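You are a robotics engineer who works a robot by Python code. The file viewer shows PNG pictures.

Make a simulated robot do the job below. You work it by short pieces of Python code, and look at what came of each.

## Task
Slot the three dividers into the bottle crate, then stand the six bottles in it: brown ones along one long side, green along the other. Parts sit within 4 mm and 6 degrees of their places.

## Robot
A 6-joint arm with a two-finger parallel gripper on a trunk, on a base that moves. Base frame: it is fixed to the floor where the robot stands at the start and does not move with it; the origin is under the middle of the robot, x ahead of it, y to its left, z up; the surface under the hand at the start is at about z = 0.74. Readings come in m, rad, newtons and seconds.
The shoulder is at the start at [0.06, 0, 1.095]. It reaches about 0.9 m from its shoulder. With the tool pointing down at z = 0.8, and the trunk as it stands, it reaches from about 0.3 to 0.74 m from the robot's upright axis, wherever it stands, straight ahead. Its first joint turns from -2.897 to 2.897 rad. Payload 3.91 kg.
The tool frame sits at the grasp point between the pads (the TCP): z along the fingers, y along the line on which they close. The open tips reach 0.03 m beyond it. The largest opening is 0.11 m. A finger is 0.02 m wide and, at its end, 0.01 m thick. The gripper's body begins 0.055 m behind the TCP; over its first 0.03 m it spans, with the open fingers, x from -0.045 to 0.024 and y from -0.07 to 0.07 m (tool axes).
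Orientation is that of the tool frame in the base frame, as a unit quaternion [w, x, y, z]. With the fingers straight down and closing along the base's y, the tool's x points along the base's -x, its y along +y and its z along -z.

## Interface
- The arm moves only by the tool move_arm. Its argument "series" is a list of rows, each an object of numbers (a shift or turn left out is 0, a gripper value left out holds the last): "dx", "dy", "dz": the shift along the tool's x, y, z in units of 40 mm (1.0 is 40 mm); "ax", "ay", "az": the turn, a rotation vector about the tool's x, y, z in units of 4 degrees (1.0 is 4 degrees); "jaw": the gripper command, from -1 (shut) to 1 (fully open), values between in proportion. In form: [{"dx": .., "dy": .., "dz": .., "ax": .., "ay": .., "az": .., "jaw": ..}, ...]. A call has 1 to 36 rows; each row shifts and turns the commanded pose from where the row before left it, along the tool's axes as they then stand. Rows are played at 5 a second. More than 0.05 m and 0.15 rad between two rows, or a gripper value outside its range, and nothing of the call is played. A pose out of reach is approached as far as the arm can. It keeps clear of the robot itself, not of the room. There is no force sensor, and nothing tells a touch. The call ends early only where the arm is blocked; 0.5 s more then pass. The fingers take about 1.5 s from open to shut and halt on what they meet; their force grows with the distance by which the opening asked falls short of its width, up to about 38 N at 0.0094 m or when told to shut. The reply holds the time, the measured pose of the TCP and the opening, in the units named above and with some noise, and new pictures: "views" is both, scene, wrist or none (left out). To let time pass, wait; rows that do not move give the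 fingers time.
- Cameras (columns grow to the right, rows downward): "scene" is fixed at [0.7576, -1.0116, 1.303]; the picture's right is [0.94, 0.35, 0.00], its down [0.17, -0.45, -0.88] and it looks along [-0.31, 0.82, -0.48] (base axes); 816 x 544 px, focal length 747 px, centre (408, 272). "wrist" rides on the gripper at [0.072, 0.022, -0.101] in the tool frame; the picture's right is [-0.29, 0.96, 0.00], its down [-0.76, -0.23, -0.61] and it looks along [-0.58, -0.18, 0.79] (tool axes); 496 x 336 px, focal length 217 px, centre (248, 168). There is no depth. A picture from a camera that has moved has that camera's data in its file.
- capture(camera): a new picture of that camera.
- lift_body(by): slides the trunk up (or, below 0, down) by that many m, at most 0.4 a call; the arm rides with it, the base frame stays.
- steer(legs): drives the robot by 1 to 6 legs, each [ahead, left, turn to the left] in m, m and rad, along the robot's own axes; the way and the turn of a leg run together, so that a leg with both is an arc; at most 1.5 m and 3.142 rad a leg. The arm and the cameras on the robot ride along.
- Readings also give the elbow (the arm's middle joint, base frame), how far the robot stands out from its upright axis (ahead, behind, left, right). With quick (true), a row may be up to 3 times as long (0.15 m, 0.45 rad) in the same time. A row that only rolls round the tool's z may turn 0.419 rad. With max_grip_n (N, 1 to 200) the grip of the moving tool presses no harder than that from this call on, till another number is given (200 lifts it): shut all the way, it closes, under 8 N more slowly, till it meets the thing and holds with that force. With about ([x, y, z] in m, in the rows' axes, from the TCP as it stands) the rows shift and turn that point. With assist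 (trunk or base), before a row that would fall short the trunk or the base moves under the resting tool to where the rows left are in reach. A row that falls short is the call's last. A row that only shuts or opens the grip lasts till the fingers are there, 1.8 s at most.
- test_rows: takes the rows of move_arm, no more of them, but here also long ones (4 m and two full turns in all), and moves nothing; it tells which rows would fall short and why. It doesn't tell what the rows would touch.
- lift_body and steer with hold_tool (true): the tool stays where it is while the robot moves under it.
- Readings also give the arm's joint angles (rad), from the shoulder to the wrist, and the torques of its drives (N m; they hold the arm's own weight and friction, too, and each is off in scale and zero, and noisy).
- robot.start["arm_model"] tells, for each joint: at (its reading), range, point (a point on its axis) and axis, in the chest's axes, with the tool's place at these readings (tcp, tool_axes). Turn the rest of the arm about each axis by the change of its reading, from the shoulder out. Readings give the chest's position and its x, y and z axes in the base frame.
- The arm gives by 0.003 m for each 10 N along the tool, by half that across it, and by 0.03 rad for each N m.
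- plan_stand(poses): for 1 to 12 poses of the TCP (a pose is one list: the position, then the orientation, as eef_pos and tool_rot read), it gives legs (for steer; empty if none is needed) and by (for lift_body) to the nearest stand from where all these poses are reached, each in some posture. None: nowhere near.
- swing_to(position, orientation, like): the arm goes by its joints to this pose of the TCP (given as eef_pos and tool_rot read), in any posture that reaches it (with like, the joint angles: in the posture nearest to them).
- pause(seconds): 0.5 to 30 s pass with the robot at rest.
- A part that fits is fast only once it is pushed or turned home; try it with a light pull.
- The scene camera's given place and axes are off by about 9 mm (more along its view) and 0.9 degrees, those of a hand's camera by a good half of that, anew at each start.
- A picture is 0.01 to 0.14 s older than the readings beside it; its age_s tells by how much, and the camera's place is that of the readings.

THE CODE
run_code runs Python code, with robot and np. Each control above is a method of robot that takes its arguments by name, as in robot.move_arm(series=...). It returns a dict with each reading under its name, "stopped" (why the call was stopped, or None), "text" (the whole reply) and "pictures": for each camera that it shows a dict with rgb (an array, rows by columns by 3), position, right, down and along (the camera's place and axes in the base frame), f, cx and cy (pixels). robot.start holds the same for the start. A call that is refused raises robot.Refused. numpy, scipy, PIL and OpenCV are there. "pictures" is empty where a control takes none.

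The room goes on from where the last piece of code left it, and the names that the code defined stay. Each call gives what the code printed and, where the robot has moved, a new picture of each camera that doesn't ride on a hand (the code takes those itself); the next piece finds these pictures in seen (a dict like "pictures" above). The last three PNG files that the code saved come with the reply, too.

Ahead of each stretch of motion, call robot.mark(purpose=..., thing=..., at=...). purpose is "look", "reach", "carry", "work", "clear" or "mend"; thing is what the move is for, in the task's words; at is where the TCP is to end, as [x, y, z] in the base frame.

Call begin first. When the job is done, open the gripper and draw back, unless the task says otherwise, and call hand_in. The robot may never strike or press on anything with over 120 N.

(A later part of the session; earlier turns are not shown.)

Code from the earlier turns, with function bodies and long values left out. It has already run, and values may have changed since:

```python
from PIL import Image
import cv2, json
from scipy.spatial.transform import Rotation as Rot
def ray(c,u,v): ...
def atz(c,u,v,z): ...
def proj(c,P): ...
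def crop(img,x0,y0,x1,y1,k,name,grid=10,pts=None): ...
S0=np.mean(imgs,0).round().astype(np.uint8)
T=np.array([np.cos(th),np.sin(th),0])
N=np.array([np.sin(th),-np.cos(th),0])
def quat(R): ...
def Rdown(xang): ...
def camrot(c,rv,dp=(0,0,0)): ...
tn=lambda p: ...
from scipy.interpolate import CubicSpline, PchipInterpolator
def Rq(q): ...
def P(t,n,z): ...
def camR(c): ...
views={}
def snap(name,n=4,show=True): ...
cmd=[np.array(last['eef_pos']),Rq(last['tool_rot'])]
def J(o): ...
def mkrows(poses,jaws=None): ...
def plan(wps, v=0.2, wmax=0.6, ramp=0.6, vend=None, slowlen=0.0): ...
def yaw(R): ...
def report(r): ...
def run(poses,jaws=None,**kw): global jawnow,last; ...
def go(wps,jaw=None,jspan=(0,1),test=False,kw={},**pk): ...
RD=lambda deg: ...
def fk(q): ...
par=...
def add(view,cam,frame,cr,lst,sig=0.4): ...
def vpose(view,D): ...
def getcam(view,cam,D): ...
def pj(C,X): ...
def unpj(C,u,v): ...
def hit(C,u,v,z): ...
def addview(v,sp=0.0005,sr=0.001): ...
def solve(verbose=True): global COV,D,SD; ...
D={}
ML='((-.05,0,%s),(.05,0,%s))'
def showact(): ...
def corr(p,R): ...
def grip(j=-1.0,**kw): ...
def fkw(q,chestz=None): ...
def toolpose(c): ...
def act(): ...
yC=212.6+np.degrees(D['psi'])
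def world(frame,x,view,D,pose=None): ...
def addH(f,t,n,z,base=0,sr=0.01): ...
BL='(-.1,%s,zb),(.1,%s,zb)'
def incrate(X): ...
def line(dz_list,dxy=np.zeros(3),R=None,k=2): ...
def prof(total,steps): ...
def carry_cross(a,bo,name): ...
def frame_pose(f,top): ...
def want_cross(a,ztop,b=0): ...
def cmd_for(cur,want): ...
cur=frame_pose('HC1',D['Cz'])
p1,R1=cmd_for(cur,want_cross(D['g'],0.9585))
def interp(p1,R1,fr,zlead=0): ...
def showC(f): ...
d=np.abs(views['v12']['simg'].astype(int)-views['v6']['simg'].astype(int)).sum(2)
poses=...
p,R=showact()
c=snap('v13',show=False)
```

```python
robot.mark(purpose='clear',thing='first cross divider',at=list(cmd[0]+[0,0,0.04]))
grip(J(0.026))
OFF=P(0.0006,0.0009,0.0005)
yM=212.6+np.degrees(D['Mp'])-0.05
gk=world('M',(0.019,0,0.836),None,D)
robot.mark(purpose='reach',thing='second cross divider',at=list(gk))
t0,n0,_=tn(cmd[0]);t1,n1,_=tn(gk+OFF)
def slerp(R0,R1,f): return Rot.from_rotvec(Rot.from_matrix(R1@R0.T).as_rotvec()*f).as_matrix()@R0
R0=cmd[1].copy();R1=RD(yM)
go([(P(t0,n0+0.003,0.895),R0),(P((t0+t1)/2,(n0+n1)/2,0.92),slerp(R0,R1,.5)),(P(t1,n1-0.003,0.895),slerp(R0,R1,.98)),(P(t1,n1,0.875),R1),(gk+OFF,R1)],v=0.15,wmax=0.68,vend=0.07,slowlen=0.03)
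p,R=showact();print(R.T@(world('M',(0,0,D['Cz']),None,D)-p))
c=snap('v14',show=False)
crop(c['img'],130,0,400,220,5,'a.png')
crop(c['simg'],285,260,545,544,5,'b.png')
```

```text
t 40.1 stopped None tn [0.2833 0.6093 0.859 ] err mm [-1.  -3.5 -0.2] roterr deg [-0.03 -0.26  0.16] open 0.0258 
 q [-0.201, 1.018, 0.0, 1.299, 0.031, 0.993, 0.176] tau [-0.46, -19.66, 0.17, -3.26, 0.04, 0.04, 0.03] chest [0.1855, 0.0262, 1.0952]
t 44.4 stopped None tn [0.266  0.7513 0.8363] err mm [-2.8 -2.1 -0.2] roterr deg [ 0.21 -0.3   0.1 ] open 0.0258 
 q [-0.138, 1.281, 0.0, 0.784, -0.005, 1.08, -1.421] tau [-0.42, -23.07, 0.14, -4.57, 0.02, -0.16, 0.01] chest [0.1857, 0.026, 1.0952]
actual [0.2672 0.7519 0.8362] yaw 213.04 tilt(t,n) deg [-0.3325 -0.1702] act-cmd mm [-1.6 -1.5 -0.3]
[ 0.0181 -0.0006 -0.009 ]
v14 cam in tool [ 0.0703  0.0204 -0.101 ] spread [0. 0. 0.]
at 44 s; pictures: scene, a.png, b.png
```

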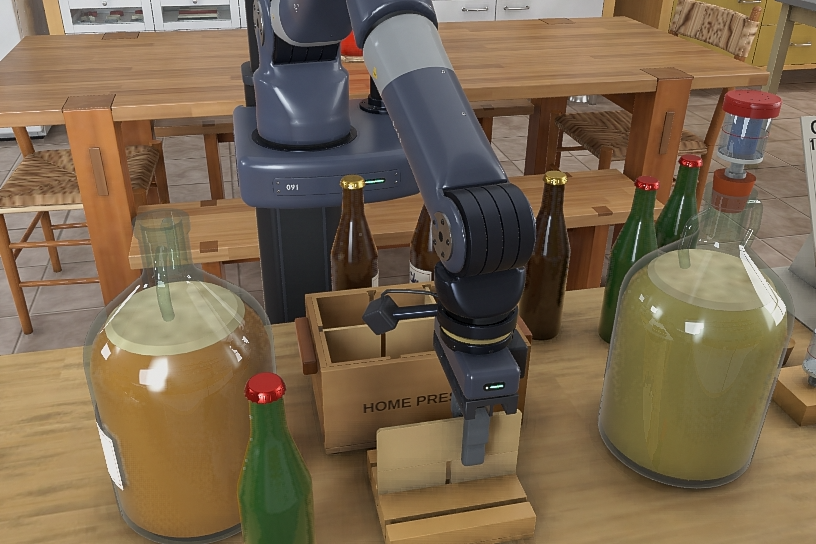

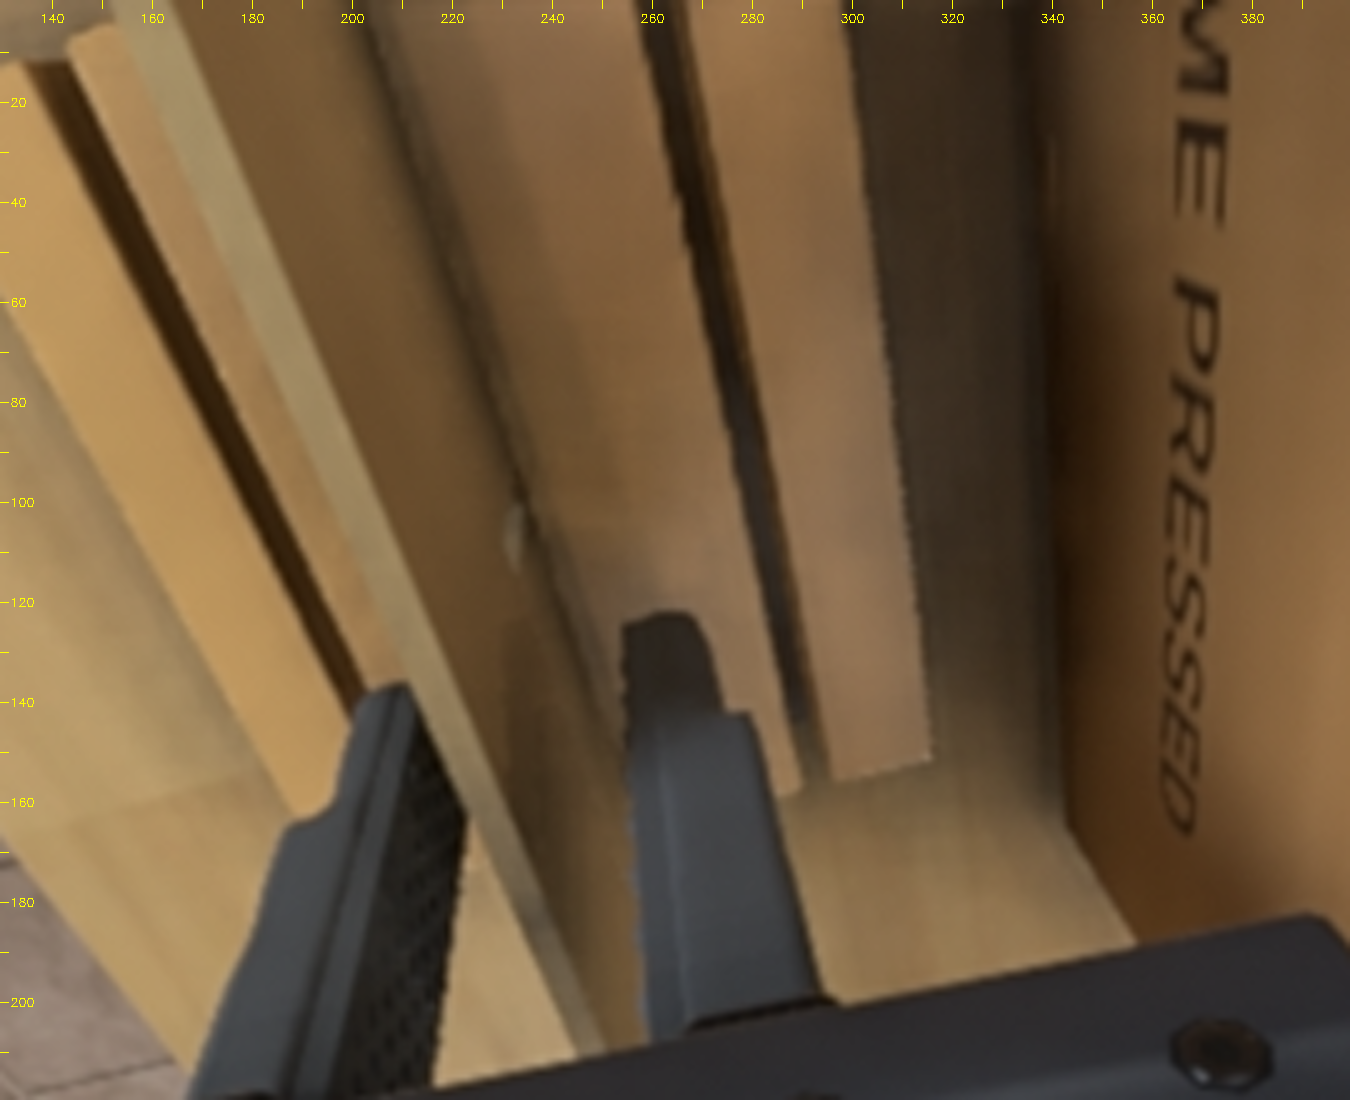

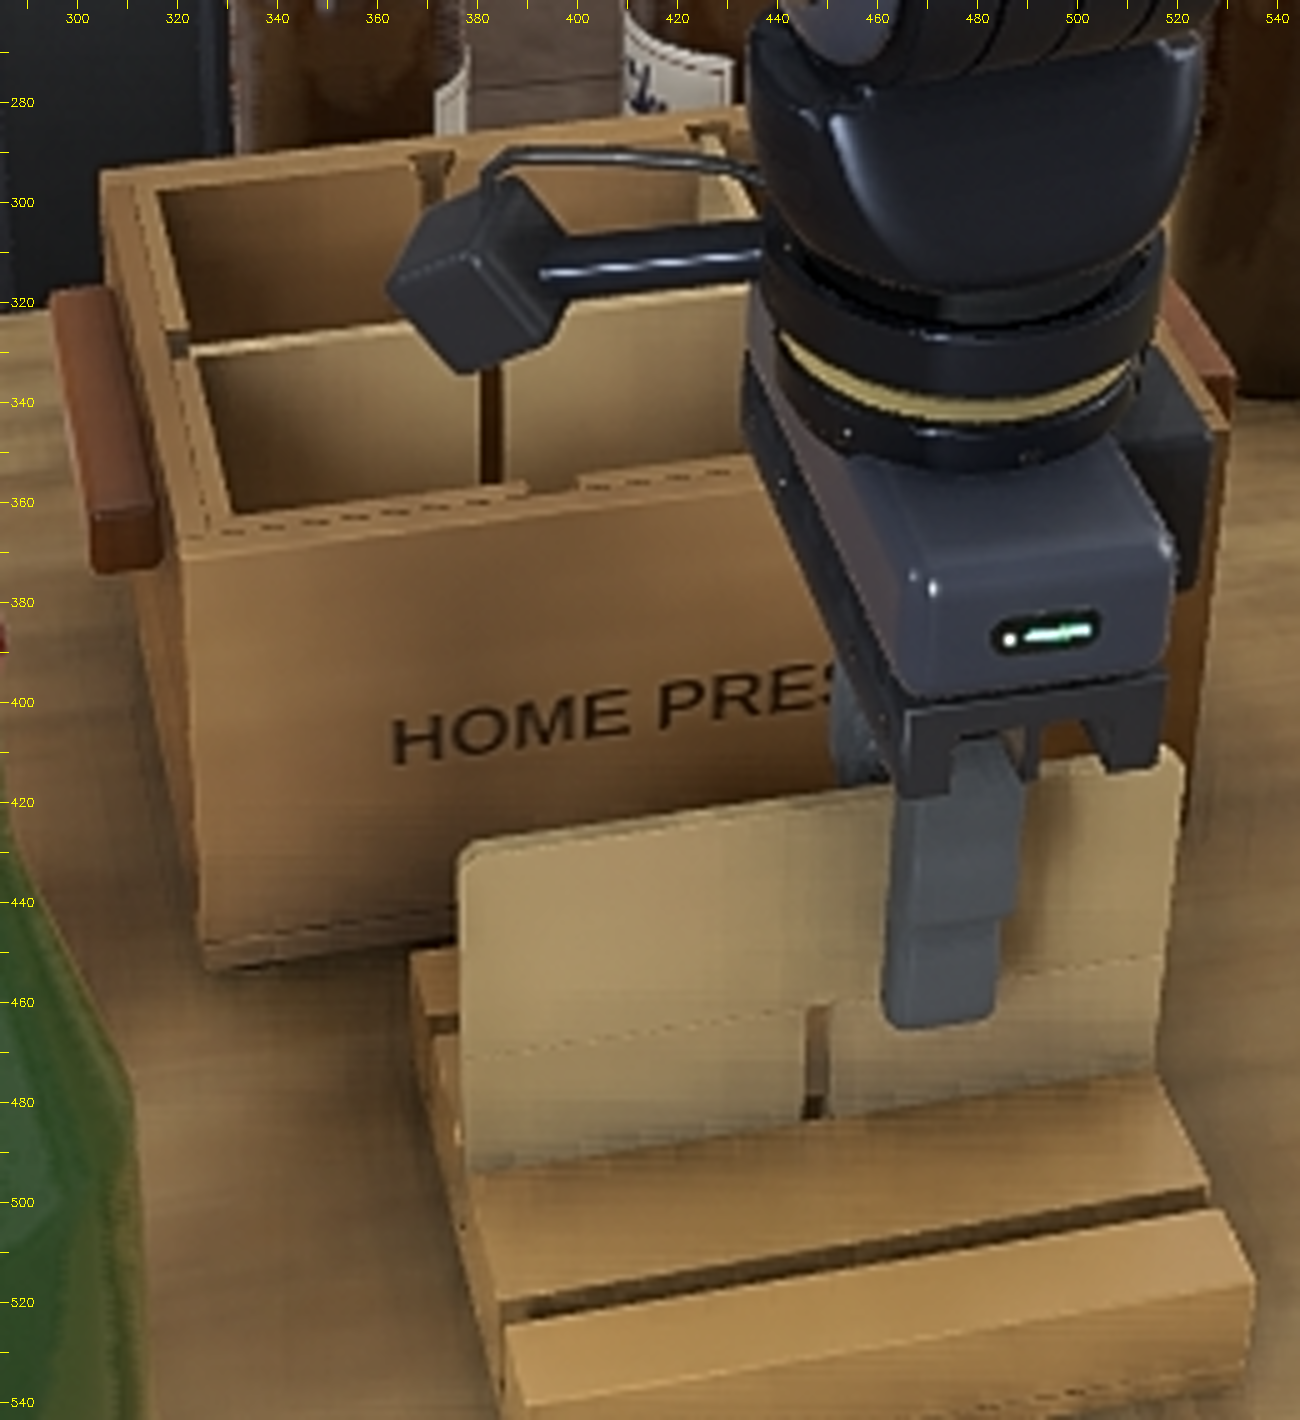

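```python
def plan(wps,v=0.2,wmax=0.6,ramp=0.6,vend=None,slowlen=0.0,vstart=None,startlen=0.0):
    pts=[cmd[0]]+[np.array(x[0],float) for x in wps]; Rs=[cmd[1]]+[x[1] for x in wps]
    rv=np.array([Rot.from_matrix(R@Rs[0].T).as_rotvec() for R in Rs])
    seg=[max(np.linalg.norm(pts[i+1]-pts[i]),np.linalg.norm(rv[i+1]-rv[i])*v/wmax,1e-5) for i in range(len(wps))]
    s=np.r_[0,np.cumsum(seg)]
    B=np.stack([T,N,[0,0,1]],1)
    f=PchipInterpolator(s,np.c_[np.array(pts)@B,rv])
    ss=np.linspace(0,s[-1],800); X=f(ss)
    dl=np.maximum(np.linalg.norm(np.diff(X[:,:3],axis=0),axis=1),np.linalg.norm(np.diff(X[:,3:],axis=0),axis=1)*v/wmax)+1e-9
    L=np.r_[0,np.cumsum(dl)]; Lm=(L[1:]+L[:-1])/2; acc=v/ramp
    vv=np.minimum(v,np.minimum(np.sqrt(2*acc*Lm),np.sqrt(2*acc*(L[-1]-Lm))))
    if vend: vv=np.minimum(vv,np.sqrt(vend**2+2*acc*np.maximum(L[-1]-slowlen-Lm,0)))
    if vstart: vv=np.minimum(vv,np.sqrt(vstart**2+2*acc*np.maximum(Lm-startlen,0)))
    tt=np.r_[0,np.cumsum(dl/vv)]; n=max(1,int(np.ceil(tt[-1]/0.2)))
    Y=f(np.interp(np.linspace(0,tt[-1],n+1)[1:],tt,ss))
    return [(B@y[:3],Rot.from_rotvec(y[3:]).as_matrix()@Rs[0]) for y in Y]
grip()
tg=world('c',(-D['g'],0.0181,0.962),None,D)+P(0.0003,0.0013,0.0004)
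robot.mark(purpose='carry',thing='second cross divider',at=list(world('c',(-D['g'],0.018,0.842),None,D)))
t0,n0,_=tn(cmd[0]);t1,n1,_=tn(tg);y0=yaw(cmd[1]);y1=yC-90-0.1
go([(P(t0,n0,0.89),RD(y0)),(P(t0,n0-0.004,0.962),RD(y0-2)),(P((t0+t1)/2,(n0+n1)/2,0.985),RD((y0+y1)/2)),(P(t1,n1+0.006,0.978),RD(y1+5)),(tg,RD(y1))],v=0.16,wmax=0.65,vstart=0.04,startlen=0.03)
p,R=showact();print(incrate(p))
c=snap('v15',show=False)
crop(c['img'],100,0,400,220,5,'a.png')
crop(c['simg'],285,200,490,380,7,'b.png')
```

```text
t 45.1 stopped None tn [0.2667 0.7514 0.8361] err mm [-2.1 -2.1 -0.4] roterr deg [ 0.1  -0.33  0.1 ] open 0.0034 
 q [-0.138, 1.281, 0.0, 0.78, -0.005, 1.08, -1.422] tau [-0.5, -23.36, -0.18, -4.41, -0.02, -0.04, 0.07] chest [0.1857, 0.0259, 1.0952]
t 49.9 stopped None tn [0.2156 0.6043 0.9624] err mm [-0.4 -0.9  0. ] roterr deg [ 0.14 -0.21  0.18] open 0.0034 
 q [-0.077, 0.712, 0.0, 1.485, -0.005, 0.946, 0.079] tau [-0.1, -15.79, -0.08, -4.29, 0.08, -0.11, 0.07] chest [0.1853, 0.0263, 1.0952]
actual [0.2157 0.6043 0.963 ] yaw 123.63 tilt(t,n) deg [-0.2699 -0.1567] act-cmd mm [-0.3 -0.9  0.6]
[-0.0339  0.0185  0.963 ]
v15 cam in tool [ 0.0719  0.0217 -0.1018] spread [0. 0. 0.]
at 50 s; pictures: scene, a.png, b.png
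```

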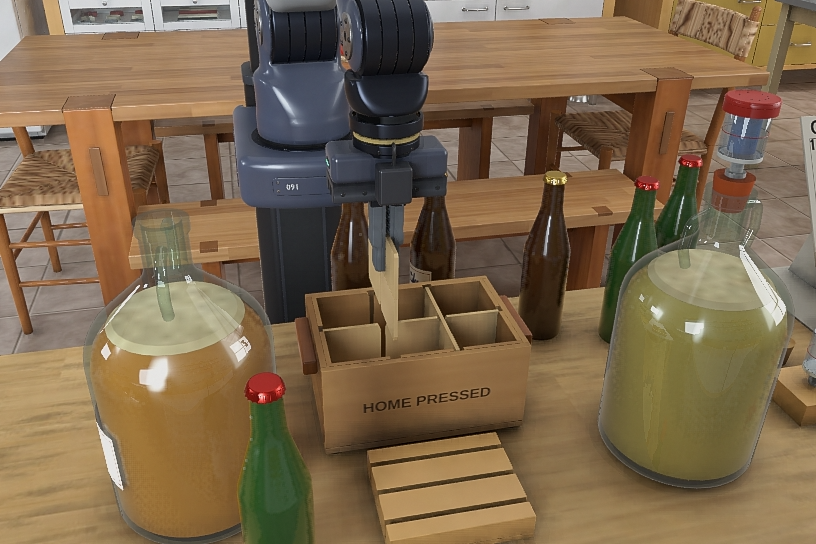

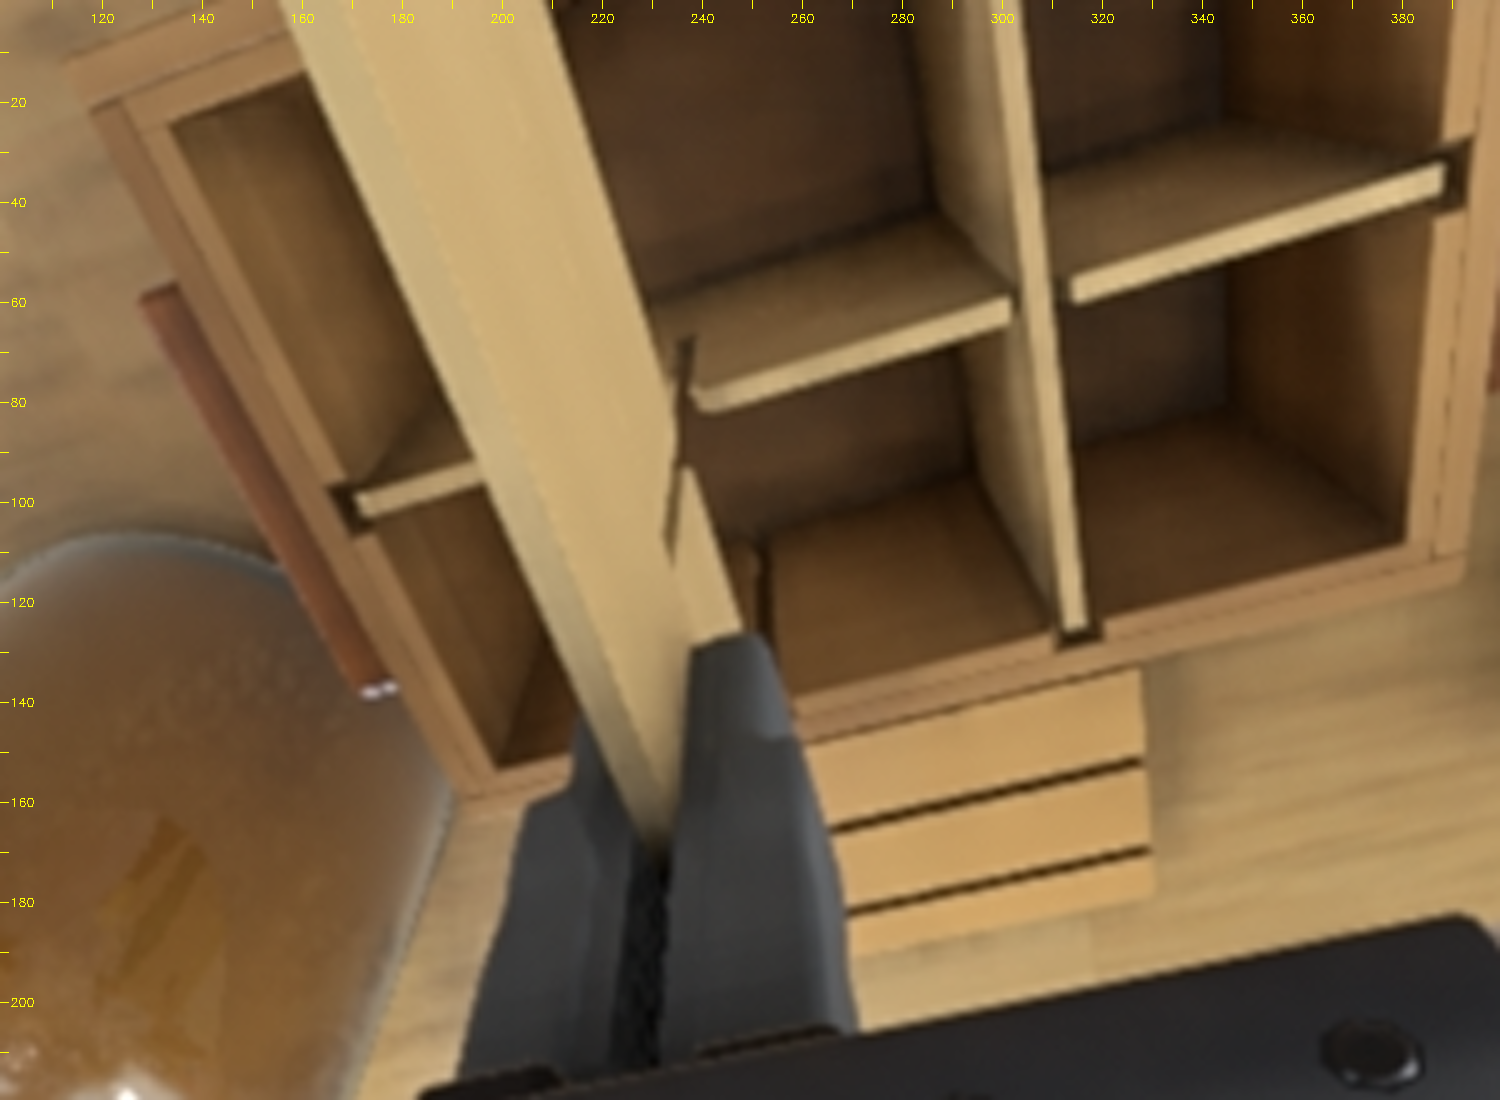

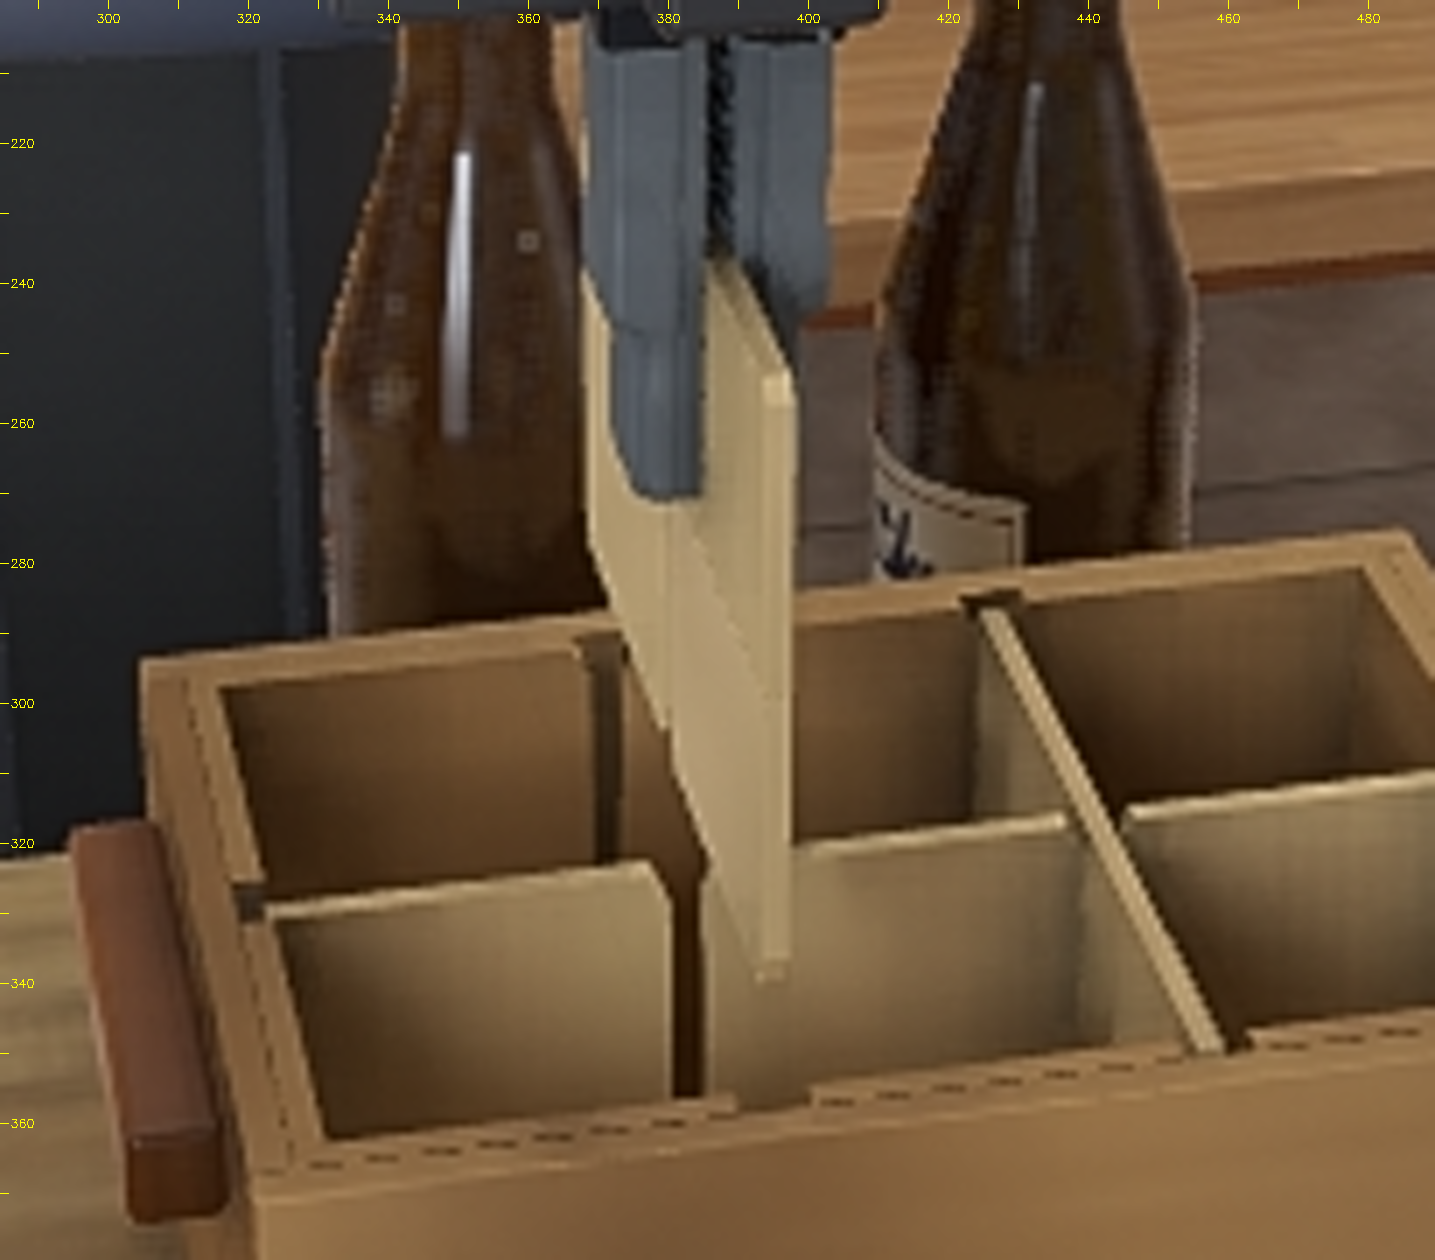

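```python
addview('v15');addH('HC3',.215,.585,.972,base=-np.pi/2);par['HC3q']=(0,.03)
add('v15','w','c',(100,0,5),[('-Ia,-Ib,zt',168,124),('-Ia,Ib,zt',498,773),('Ia,Ib,zt',1404,541),('La,Lb,zt',1463,580),('Ia+gd,-gm,zt',1474,134),('Ia+gd,gm,zt',1465,207),('-Ia-gd,-gm,zt',328,488),('-Ia-gd,gm,zt',352,536),('g-gm,Ib+gd,zt',1054,652),('g+gm,Ib+gd,zt',1103,640)])
add('v15','w','HC3',(100,0,5),[(ML%('Cz','Cz'),318,20),(ML%('Cz','Cz'),620,760),(BL%('-th','-th'),560,30),(BL%('-th','-th'),738,620),('0,-th,zs',674,566)],.7)
add('v15','s','HC3',(285,200,7),[('Cl,0,Cz',776,374),('Cl,0,zb',770,984),('(-Ch,th,.76),(-Ch,th,.83)',584,300),('(-Ch,th,.76),(-Ch,th,.83)',589,530),('(Ch,0,.76),(Ch,0,.83)',780,430),('(Ch,0,.76),(Ch,0,.83)',776,940),(BL%('th','th'),610,610),(BL%('th','th'),715,870)],.5)
solve(False);showC('HC3');print(incrate(vpose('v15',D)[0]))
```

```text
rms 0.7086288676642625
  big v6 w -g-gm,-Ib-gd,zt [-0.3382 -1.5633]
[-0.0341 -0.0682  0.8719]
[-0.0343  0.0019  0.8722]
[-0.0345  0.072   0.8725]
[-0.034  -0.0686  0.9724]
[-0.0344  0.0716  0.9729]
[('t', np.float64(0.2152), np.float64(0.0003)), ('n', np.float64(0.5873), np.float64(0.0006)), ('z', np.float64(0.9727), np.float64(0.0011)), ('p', np.float64(0.0143), np.float64(0.0032)), ('r', np.float64(-0.0011), np.float64(0.0034)), ('q', np.float64(0.0042), np.float64(0.009))]
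[-0.0341  0.0185  0.9628]
at 50 s; pictures: none, as the robot has not moved
```

```python
poses=line(prof(-0.1242,[3,7,7,5,5,6,8,10,11,11,11,11,10,8,5,3,2]),P(0.0004,-0.001,0))
run(poses);p,R=showact();print(incrate(p))
c=snap('v16',show=False)
crop(c['img'],60,0,460,220,3,'a.png')
crop(c['simg'],285,240,545,400,6,'b.png')
```

```text
t 53.5 stopped None tn [0.2141 0.6042 0.8402] err mm [-2.3  0.   2. ] roterr deg [ 0.24 -0.27  0.18] open 0.0034 
 q [-0.075, 0.965, 0.0, 1.497, -0.005, 0.684, 0.079] tau [0.15, -13.31, 0.2, -1.2, 0.0, 0.02, 0.04] chest [0.1852, 0.0264, 1.0954]
actual [0.2149 0.6041 0.8414] yaw 123.68 tilt(t,n) deg [-0.2535 -0.3488] act-cmd mm [-1.5 -0.1  3.2]
[-0.0347  0.0183  0.8414]
v16 cam in tool [ 0.0717  0.0223 -0.1032] spread [0. 0. 0.]
at 54 s; pictures: scene, a.png, b.png
```

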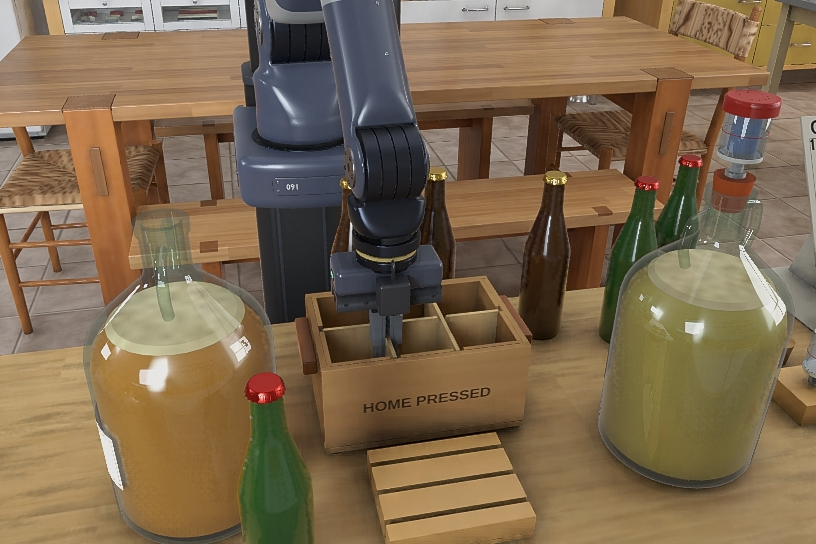

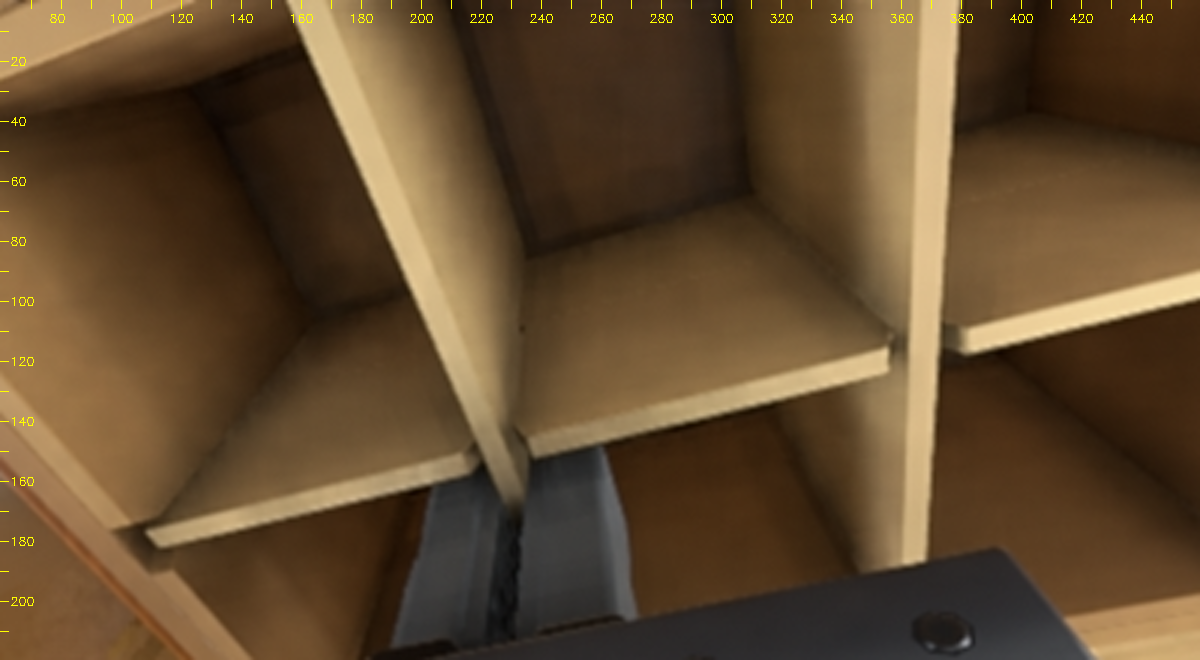

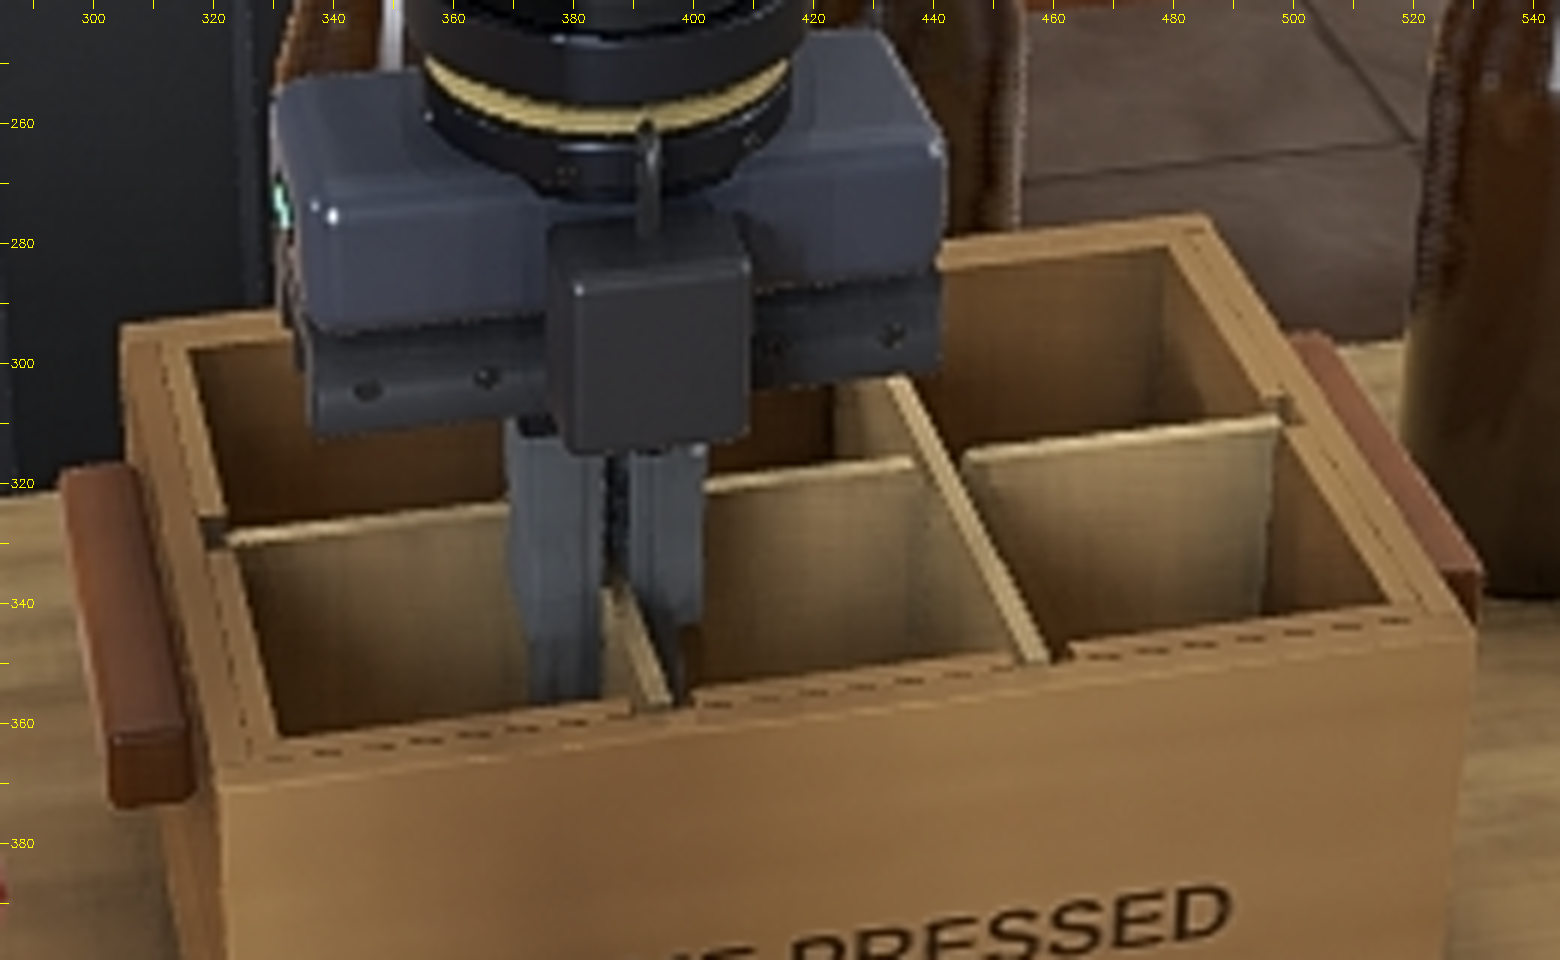

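```python
crop(views['v1']['img'],270,10,410,200,7,'a.png')
crop(S0,505,160,715,355,7,'b.png')
CS=getcam('s','s',D)
def px(cr,X,Y): return cr[0]+X/cr[2]-.5,cr[1]+Y/cr[2]-.5
caps={'B1':px((325,155,10),274,231),'B2':px((325,155,10),1108,150),'B3':px((530,145,8),204,236),'G1':px((530,145,8),938,277),'G2':px((530,145,8),1288,101),'G3':px((225,360,6),240,133)}
def tri(rays):
    A=np.zeros((3,3));b=np.zeros(3)
    for p,d in rays: M=np.eye(3)-np.outer(d,d);A+=M;b+=M@p
    X=np.linalg.solve(A,b);return X,[round(1000*np.linalg.norm(np.cross(X-p,d)),1) for p,d in rays]
C1=getcam('v1','w',D)
for k,uv in (('B1',(1049/3-.5,262/3-.5)),('B2',(1130/3-.5,527/3-.5))):
    X,e=tri([unpj(CS,*caps[k]),unpj(C1,*uv)]);print(k,tn(X),e)
```

```text
B1 [0.2049 0.4419 0.9669] [np.float64(0.4), np.float64(0.4)]
B2 [0.3102 0.4319 0.9657] [np.float64(0.8), np.float64(0.8)]
at 54 s; pictures: a.png, b.png
```

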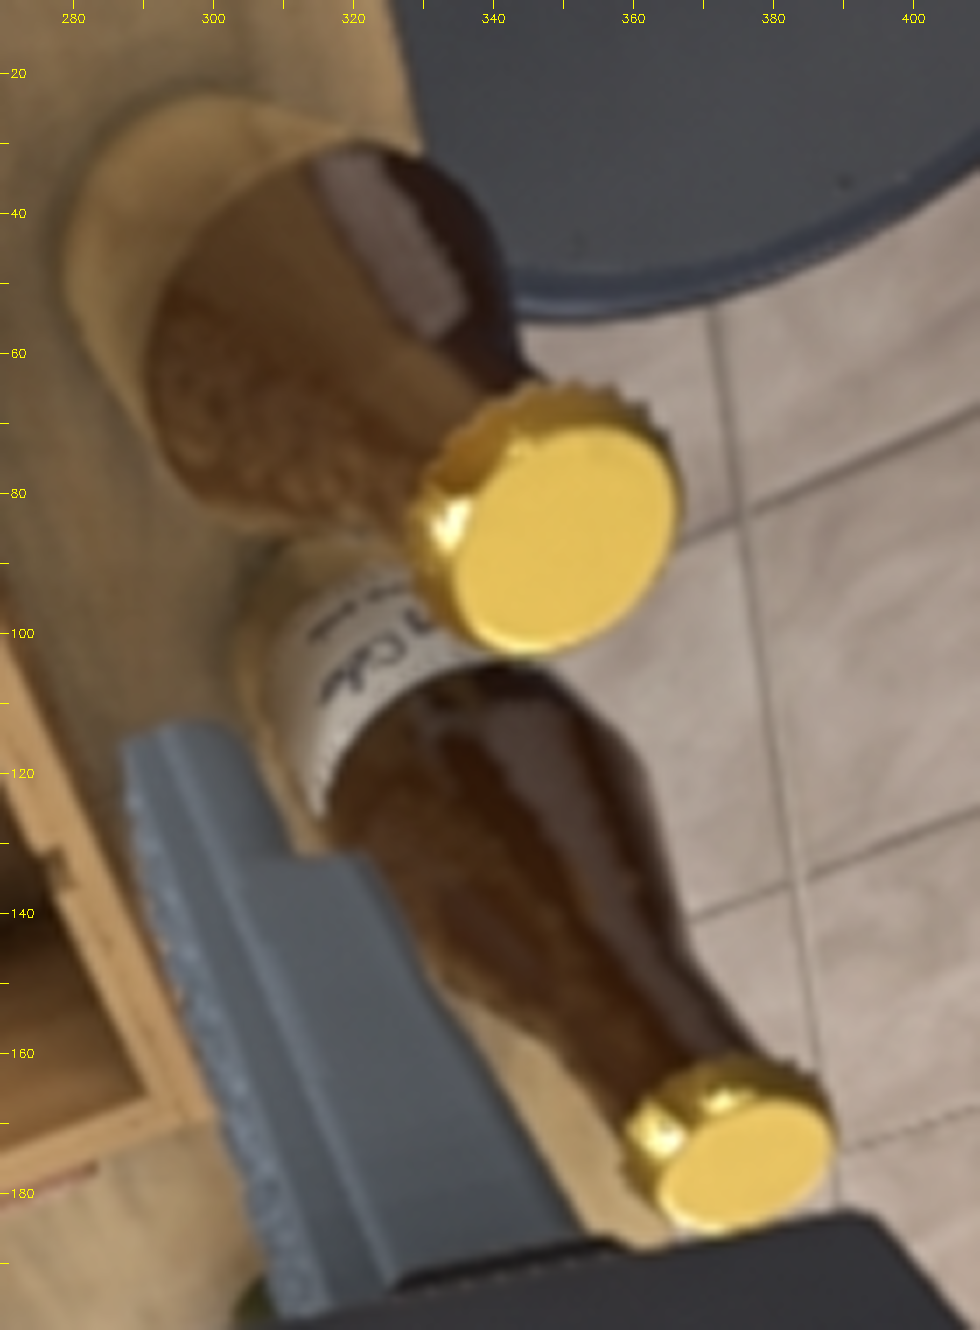

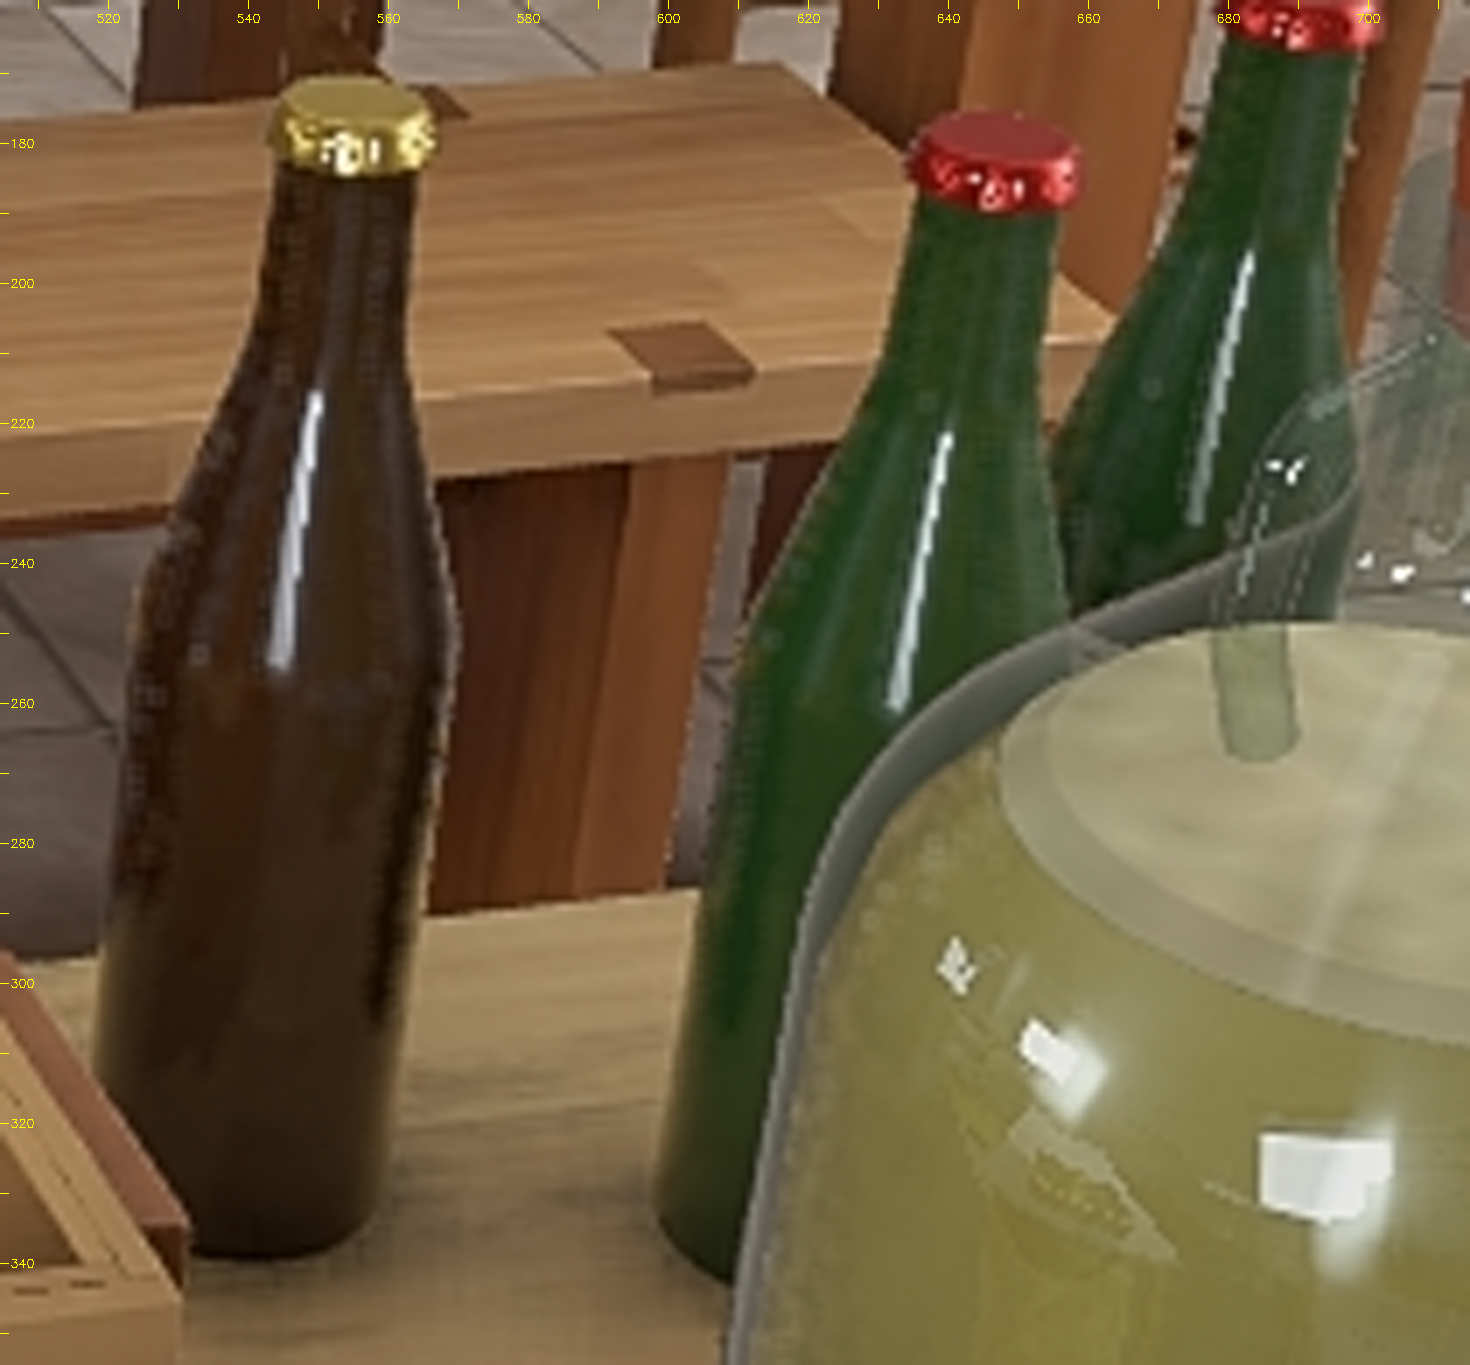

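```python
for k,uv in (('B1',px((270,10,7),565,540)),('B2',px((270,10,7),745,1165))):
    X,e=tri([unpj(CS,*caps[k]),unpj(C1,*uv)]);print(k,tn(X),e)
ZC=0.9668
BP={k:hit(CS,*uv,ZC) for k,uv in caps.items()}
for k,v in BP.items():print(k,tn(v))
def rad(C,uv,X):
    p,d=unpj(C,*uv); n=np.cross(d,[0,0,1]);n/=np.linalg.norm(n); 
    s_=((X-p)[:2]@d[:2])/(d[:2]@d[:2]); return round(float((X-p)@n),4),round(float((p+s_*d)[2]),4)
for XY in [(110,900),(428,900),(128,680),(456,660),(254,320),(408,340),(276,190),(417,190),(268,135),(437,135)]:
    print(XY,rad(CS,px((505,160,7),*XY),BP['B3']))
print('B3 base front',np.linalg.norm((hit(CS,*px((505,160,7),245,1261),D['z0'])-BP['B3'])[:2]))
print('G1 left',rad(CS,px((505,160,7),657,1195),BP['G1']),rad(CS,px((505,160,7),695,920),BP['G1']))
print('G3',[rad(CS,px((225,360,6),*XY),BP['G3']) for XY in [(72,800),(522,730),(116,195),(366,175),(100,1080),(545,1080)]])
# demijohns
print('R base front',tn(hit(CS,690,487,D['z0'])),'L base front',tn(hit(CS,170,543,D['z0'])))
def circ(X,r,z): 
    a=np.linspace(0,2*np.pi,40);return np.c_[X[0]+r*np.cos(a),X[1]+r*np.sin(a),np.full(40,z)]
DR=P(0.515,0.70,0);DL=P(0.005,0.665,0)
def overlay(img,C,curves,k=3,name='a.png'):
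    a=cv2.resize(img,None,fx=k,fy=k,interpolation=cv2.INTER_CUBIC)
    for cu in curves:
        if ((cu-C[0])@C[1][:,2]).min()<0.02: continue
        cv2.polylines(a,[np.round((pj(C,cu)+.5)*k*8-4).astype(np.int32)],False,(0,255,255),1,cv2.LINE_AA,3)
    Image.fromarray(a).save(name)
cur=[circ(X,r,z) for X in BP.values() for r,z in((.013,ZC),(.029,.89),(.029,D['z0']))]+[circ(X,r,z) for X in (DR,DL) for r,z in((.083,D['z0']),(.083,.92),(.02,1.03))]+[circ(DR,.022,1.12)]
overlay(S0,CS,cur,2,'a.png');overlay(views['v12']['img'],getcam('v12','w',D),cur,3,'b.png');overlay(views['v11']['img'],getcam('v11','w',D),cur,3,'c.png')
```

```text
B1 [0.2051 0.4411 0.9666] [np.float64(0.3), np.float64(0.3)]
B2 [0.3103 0.4325 0.9662] [np.float64(0.5), np.float64(0.5)]
B1 [0.2054 0.4412 0.9668]
B2 [0.3105 0.433  0.9668]
B3 [0.4513 0.4737 0.9668]
G1 [0.555  0.5095 0.9668]
G2 [0.6489 0.4489 0.9668]
G3 [0.0851 0.8251 0.9668]
(110, 900) (0.0284, 0.802)
(428, 900) (-0.0306, 0.81)
(128, 680) (0.0291, 0.8494)
(456, 660) (-0.0299, 0.8608)
(254, 320) (0.0131, 0.9239)
(408, 340) (-0.0143, 0.9229)
(276, 190) (0.0117, 0.9491)
(417, 190) (-0.0127, 0.9515)
(268, 135) (0.0141, 0.9593)
(437, 135) (-0.0149, 0.9621)
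B3 base front 0.029503319675691846
G1 left (0.0276, 0.7428) (0.0288, 0.8047)
G3 [(0.03, 0.8644), (-0.029, 0.8644), (0.0154, 0.9603), (-0.0146, 0.9584), (0.0313, 0.8126), (-0.029, 0.7978)]
R base front [0.4988 0.7859 0.7428] L base front [-0.0162  0.755   0.7428]
at 54 s; pictures: a.png, b.png, c.png
```

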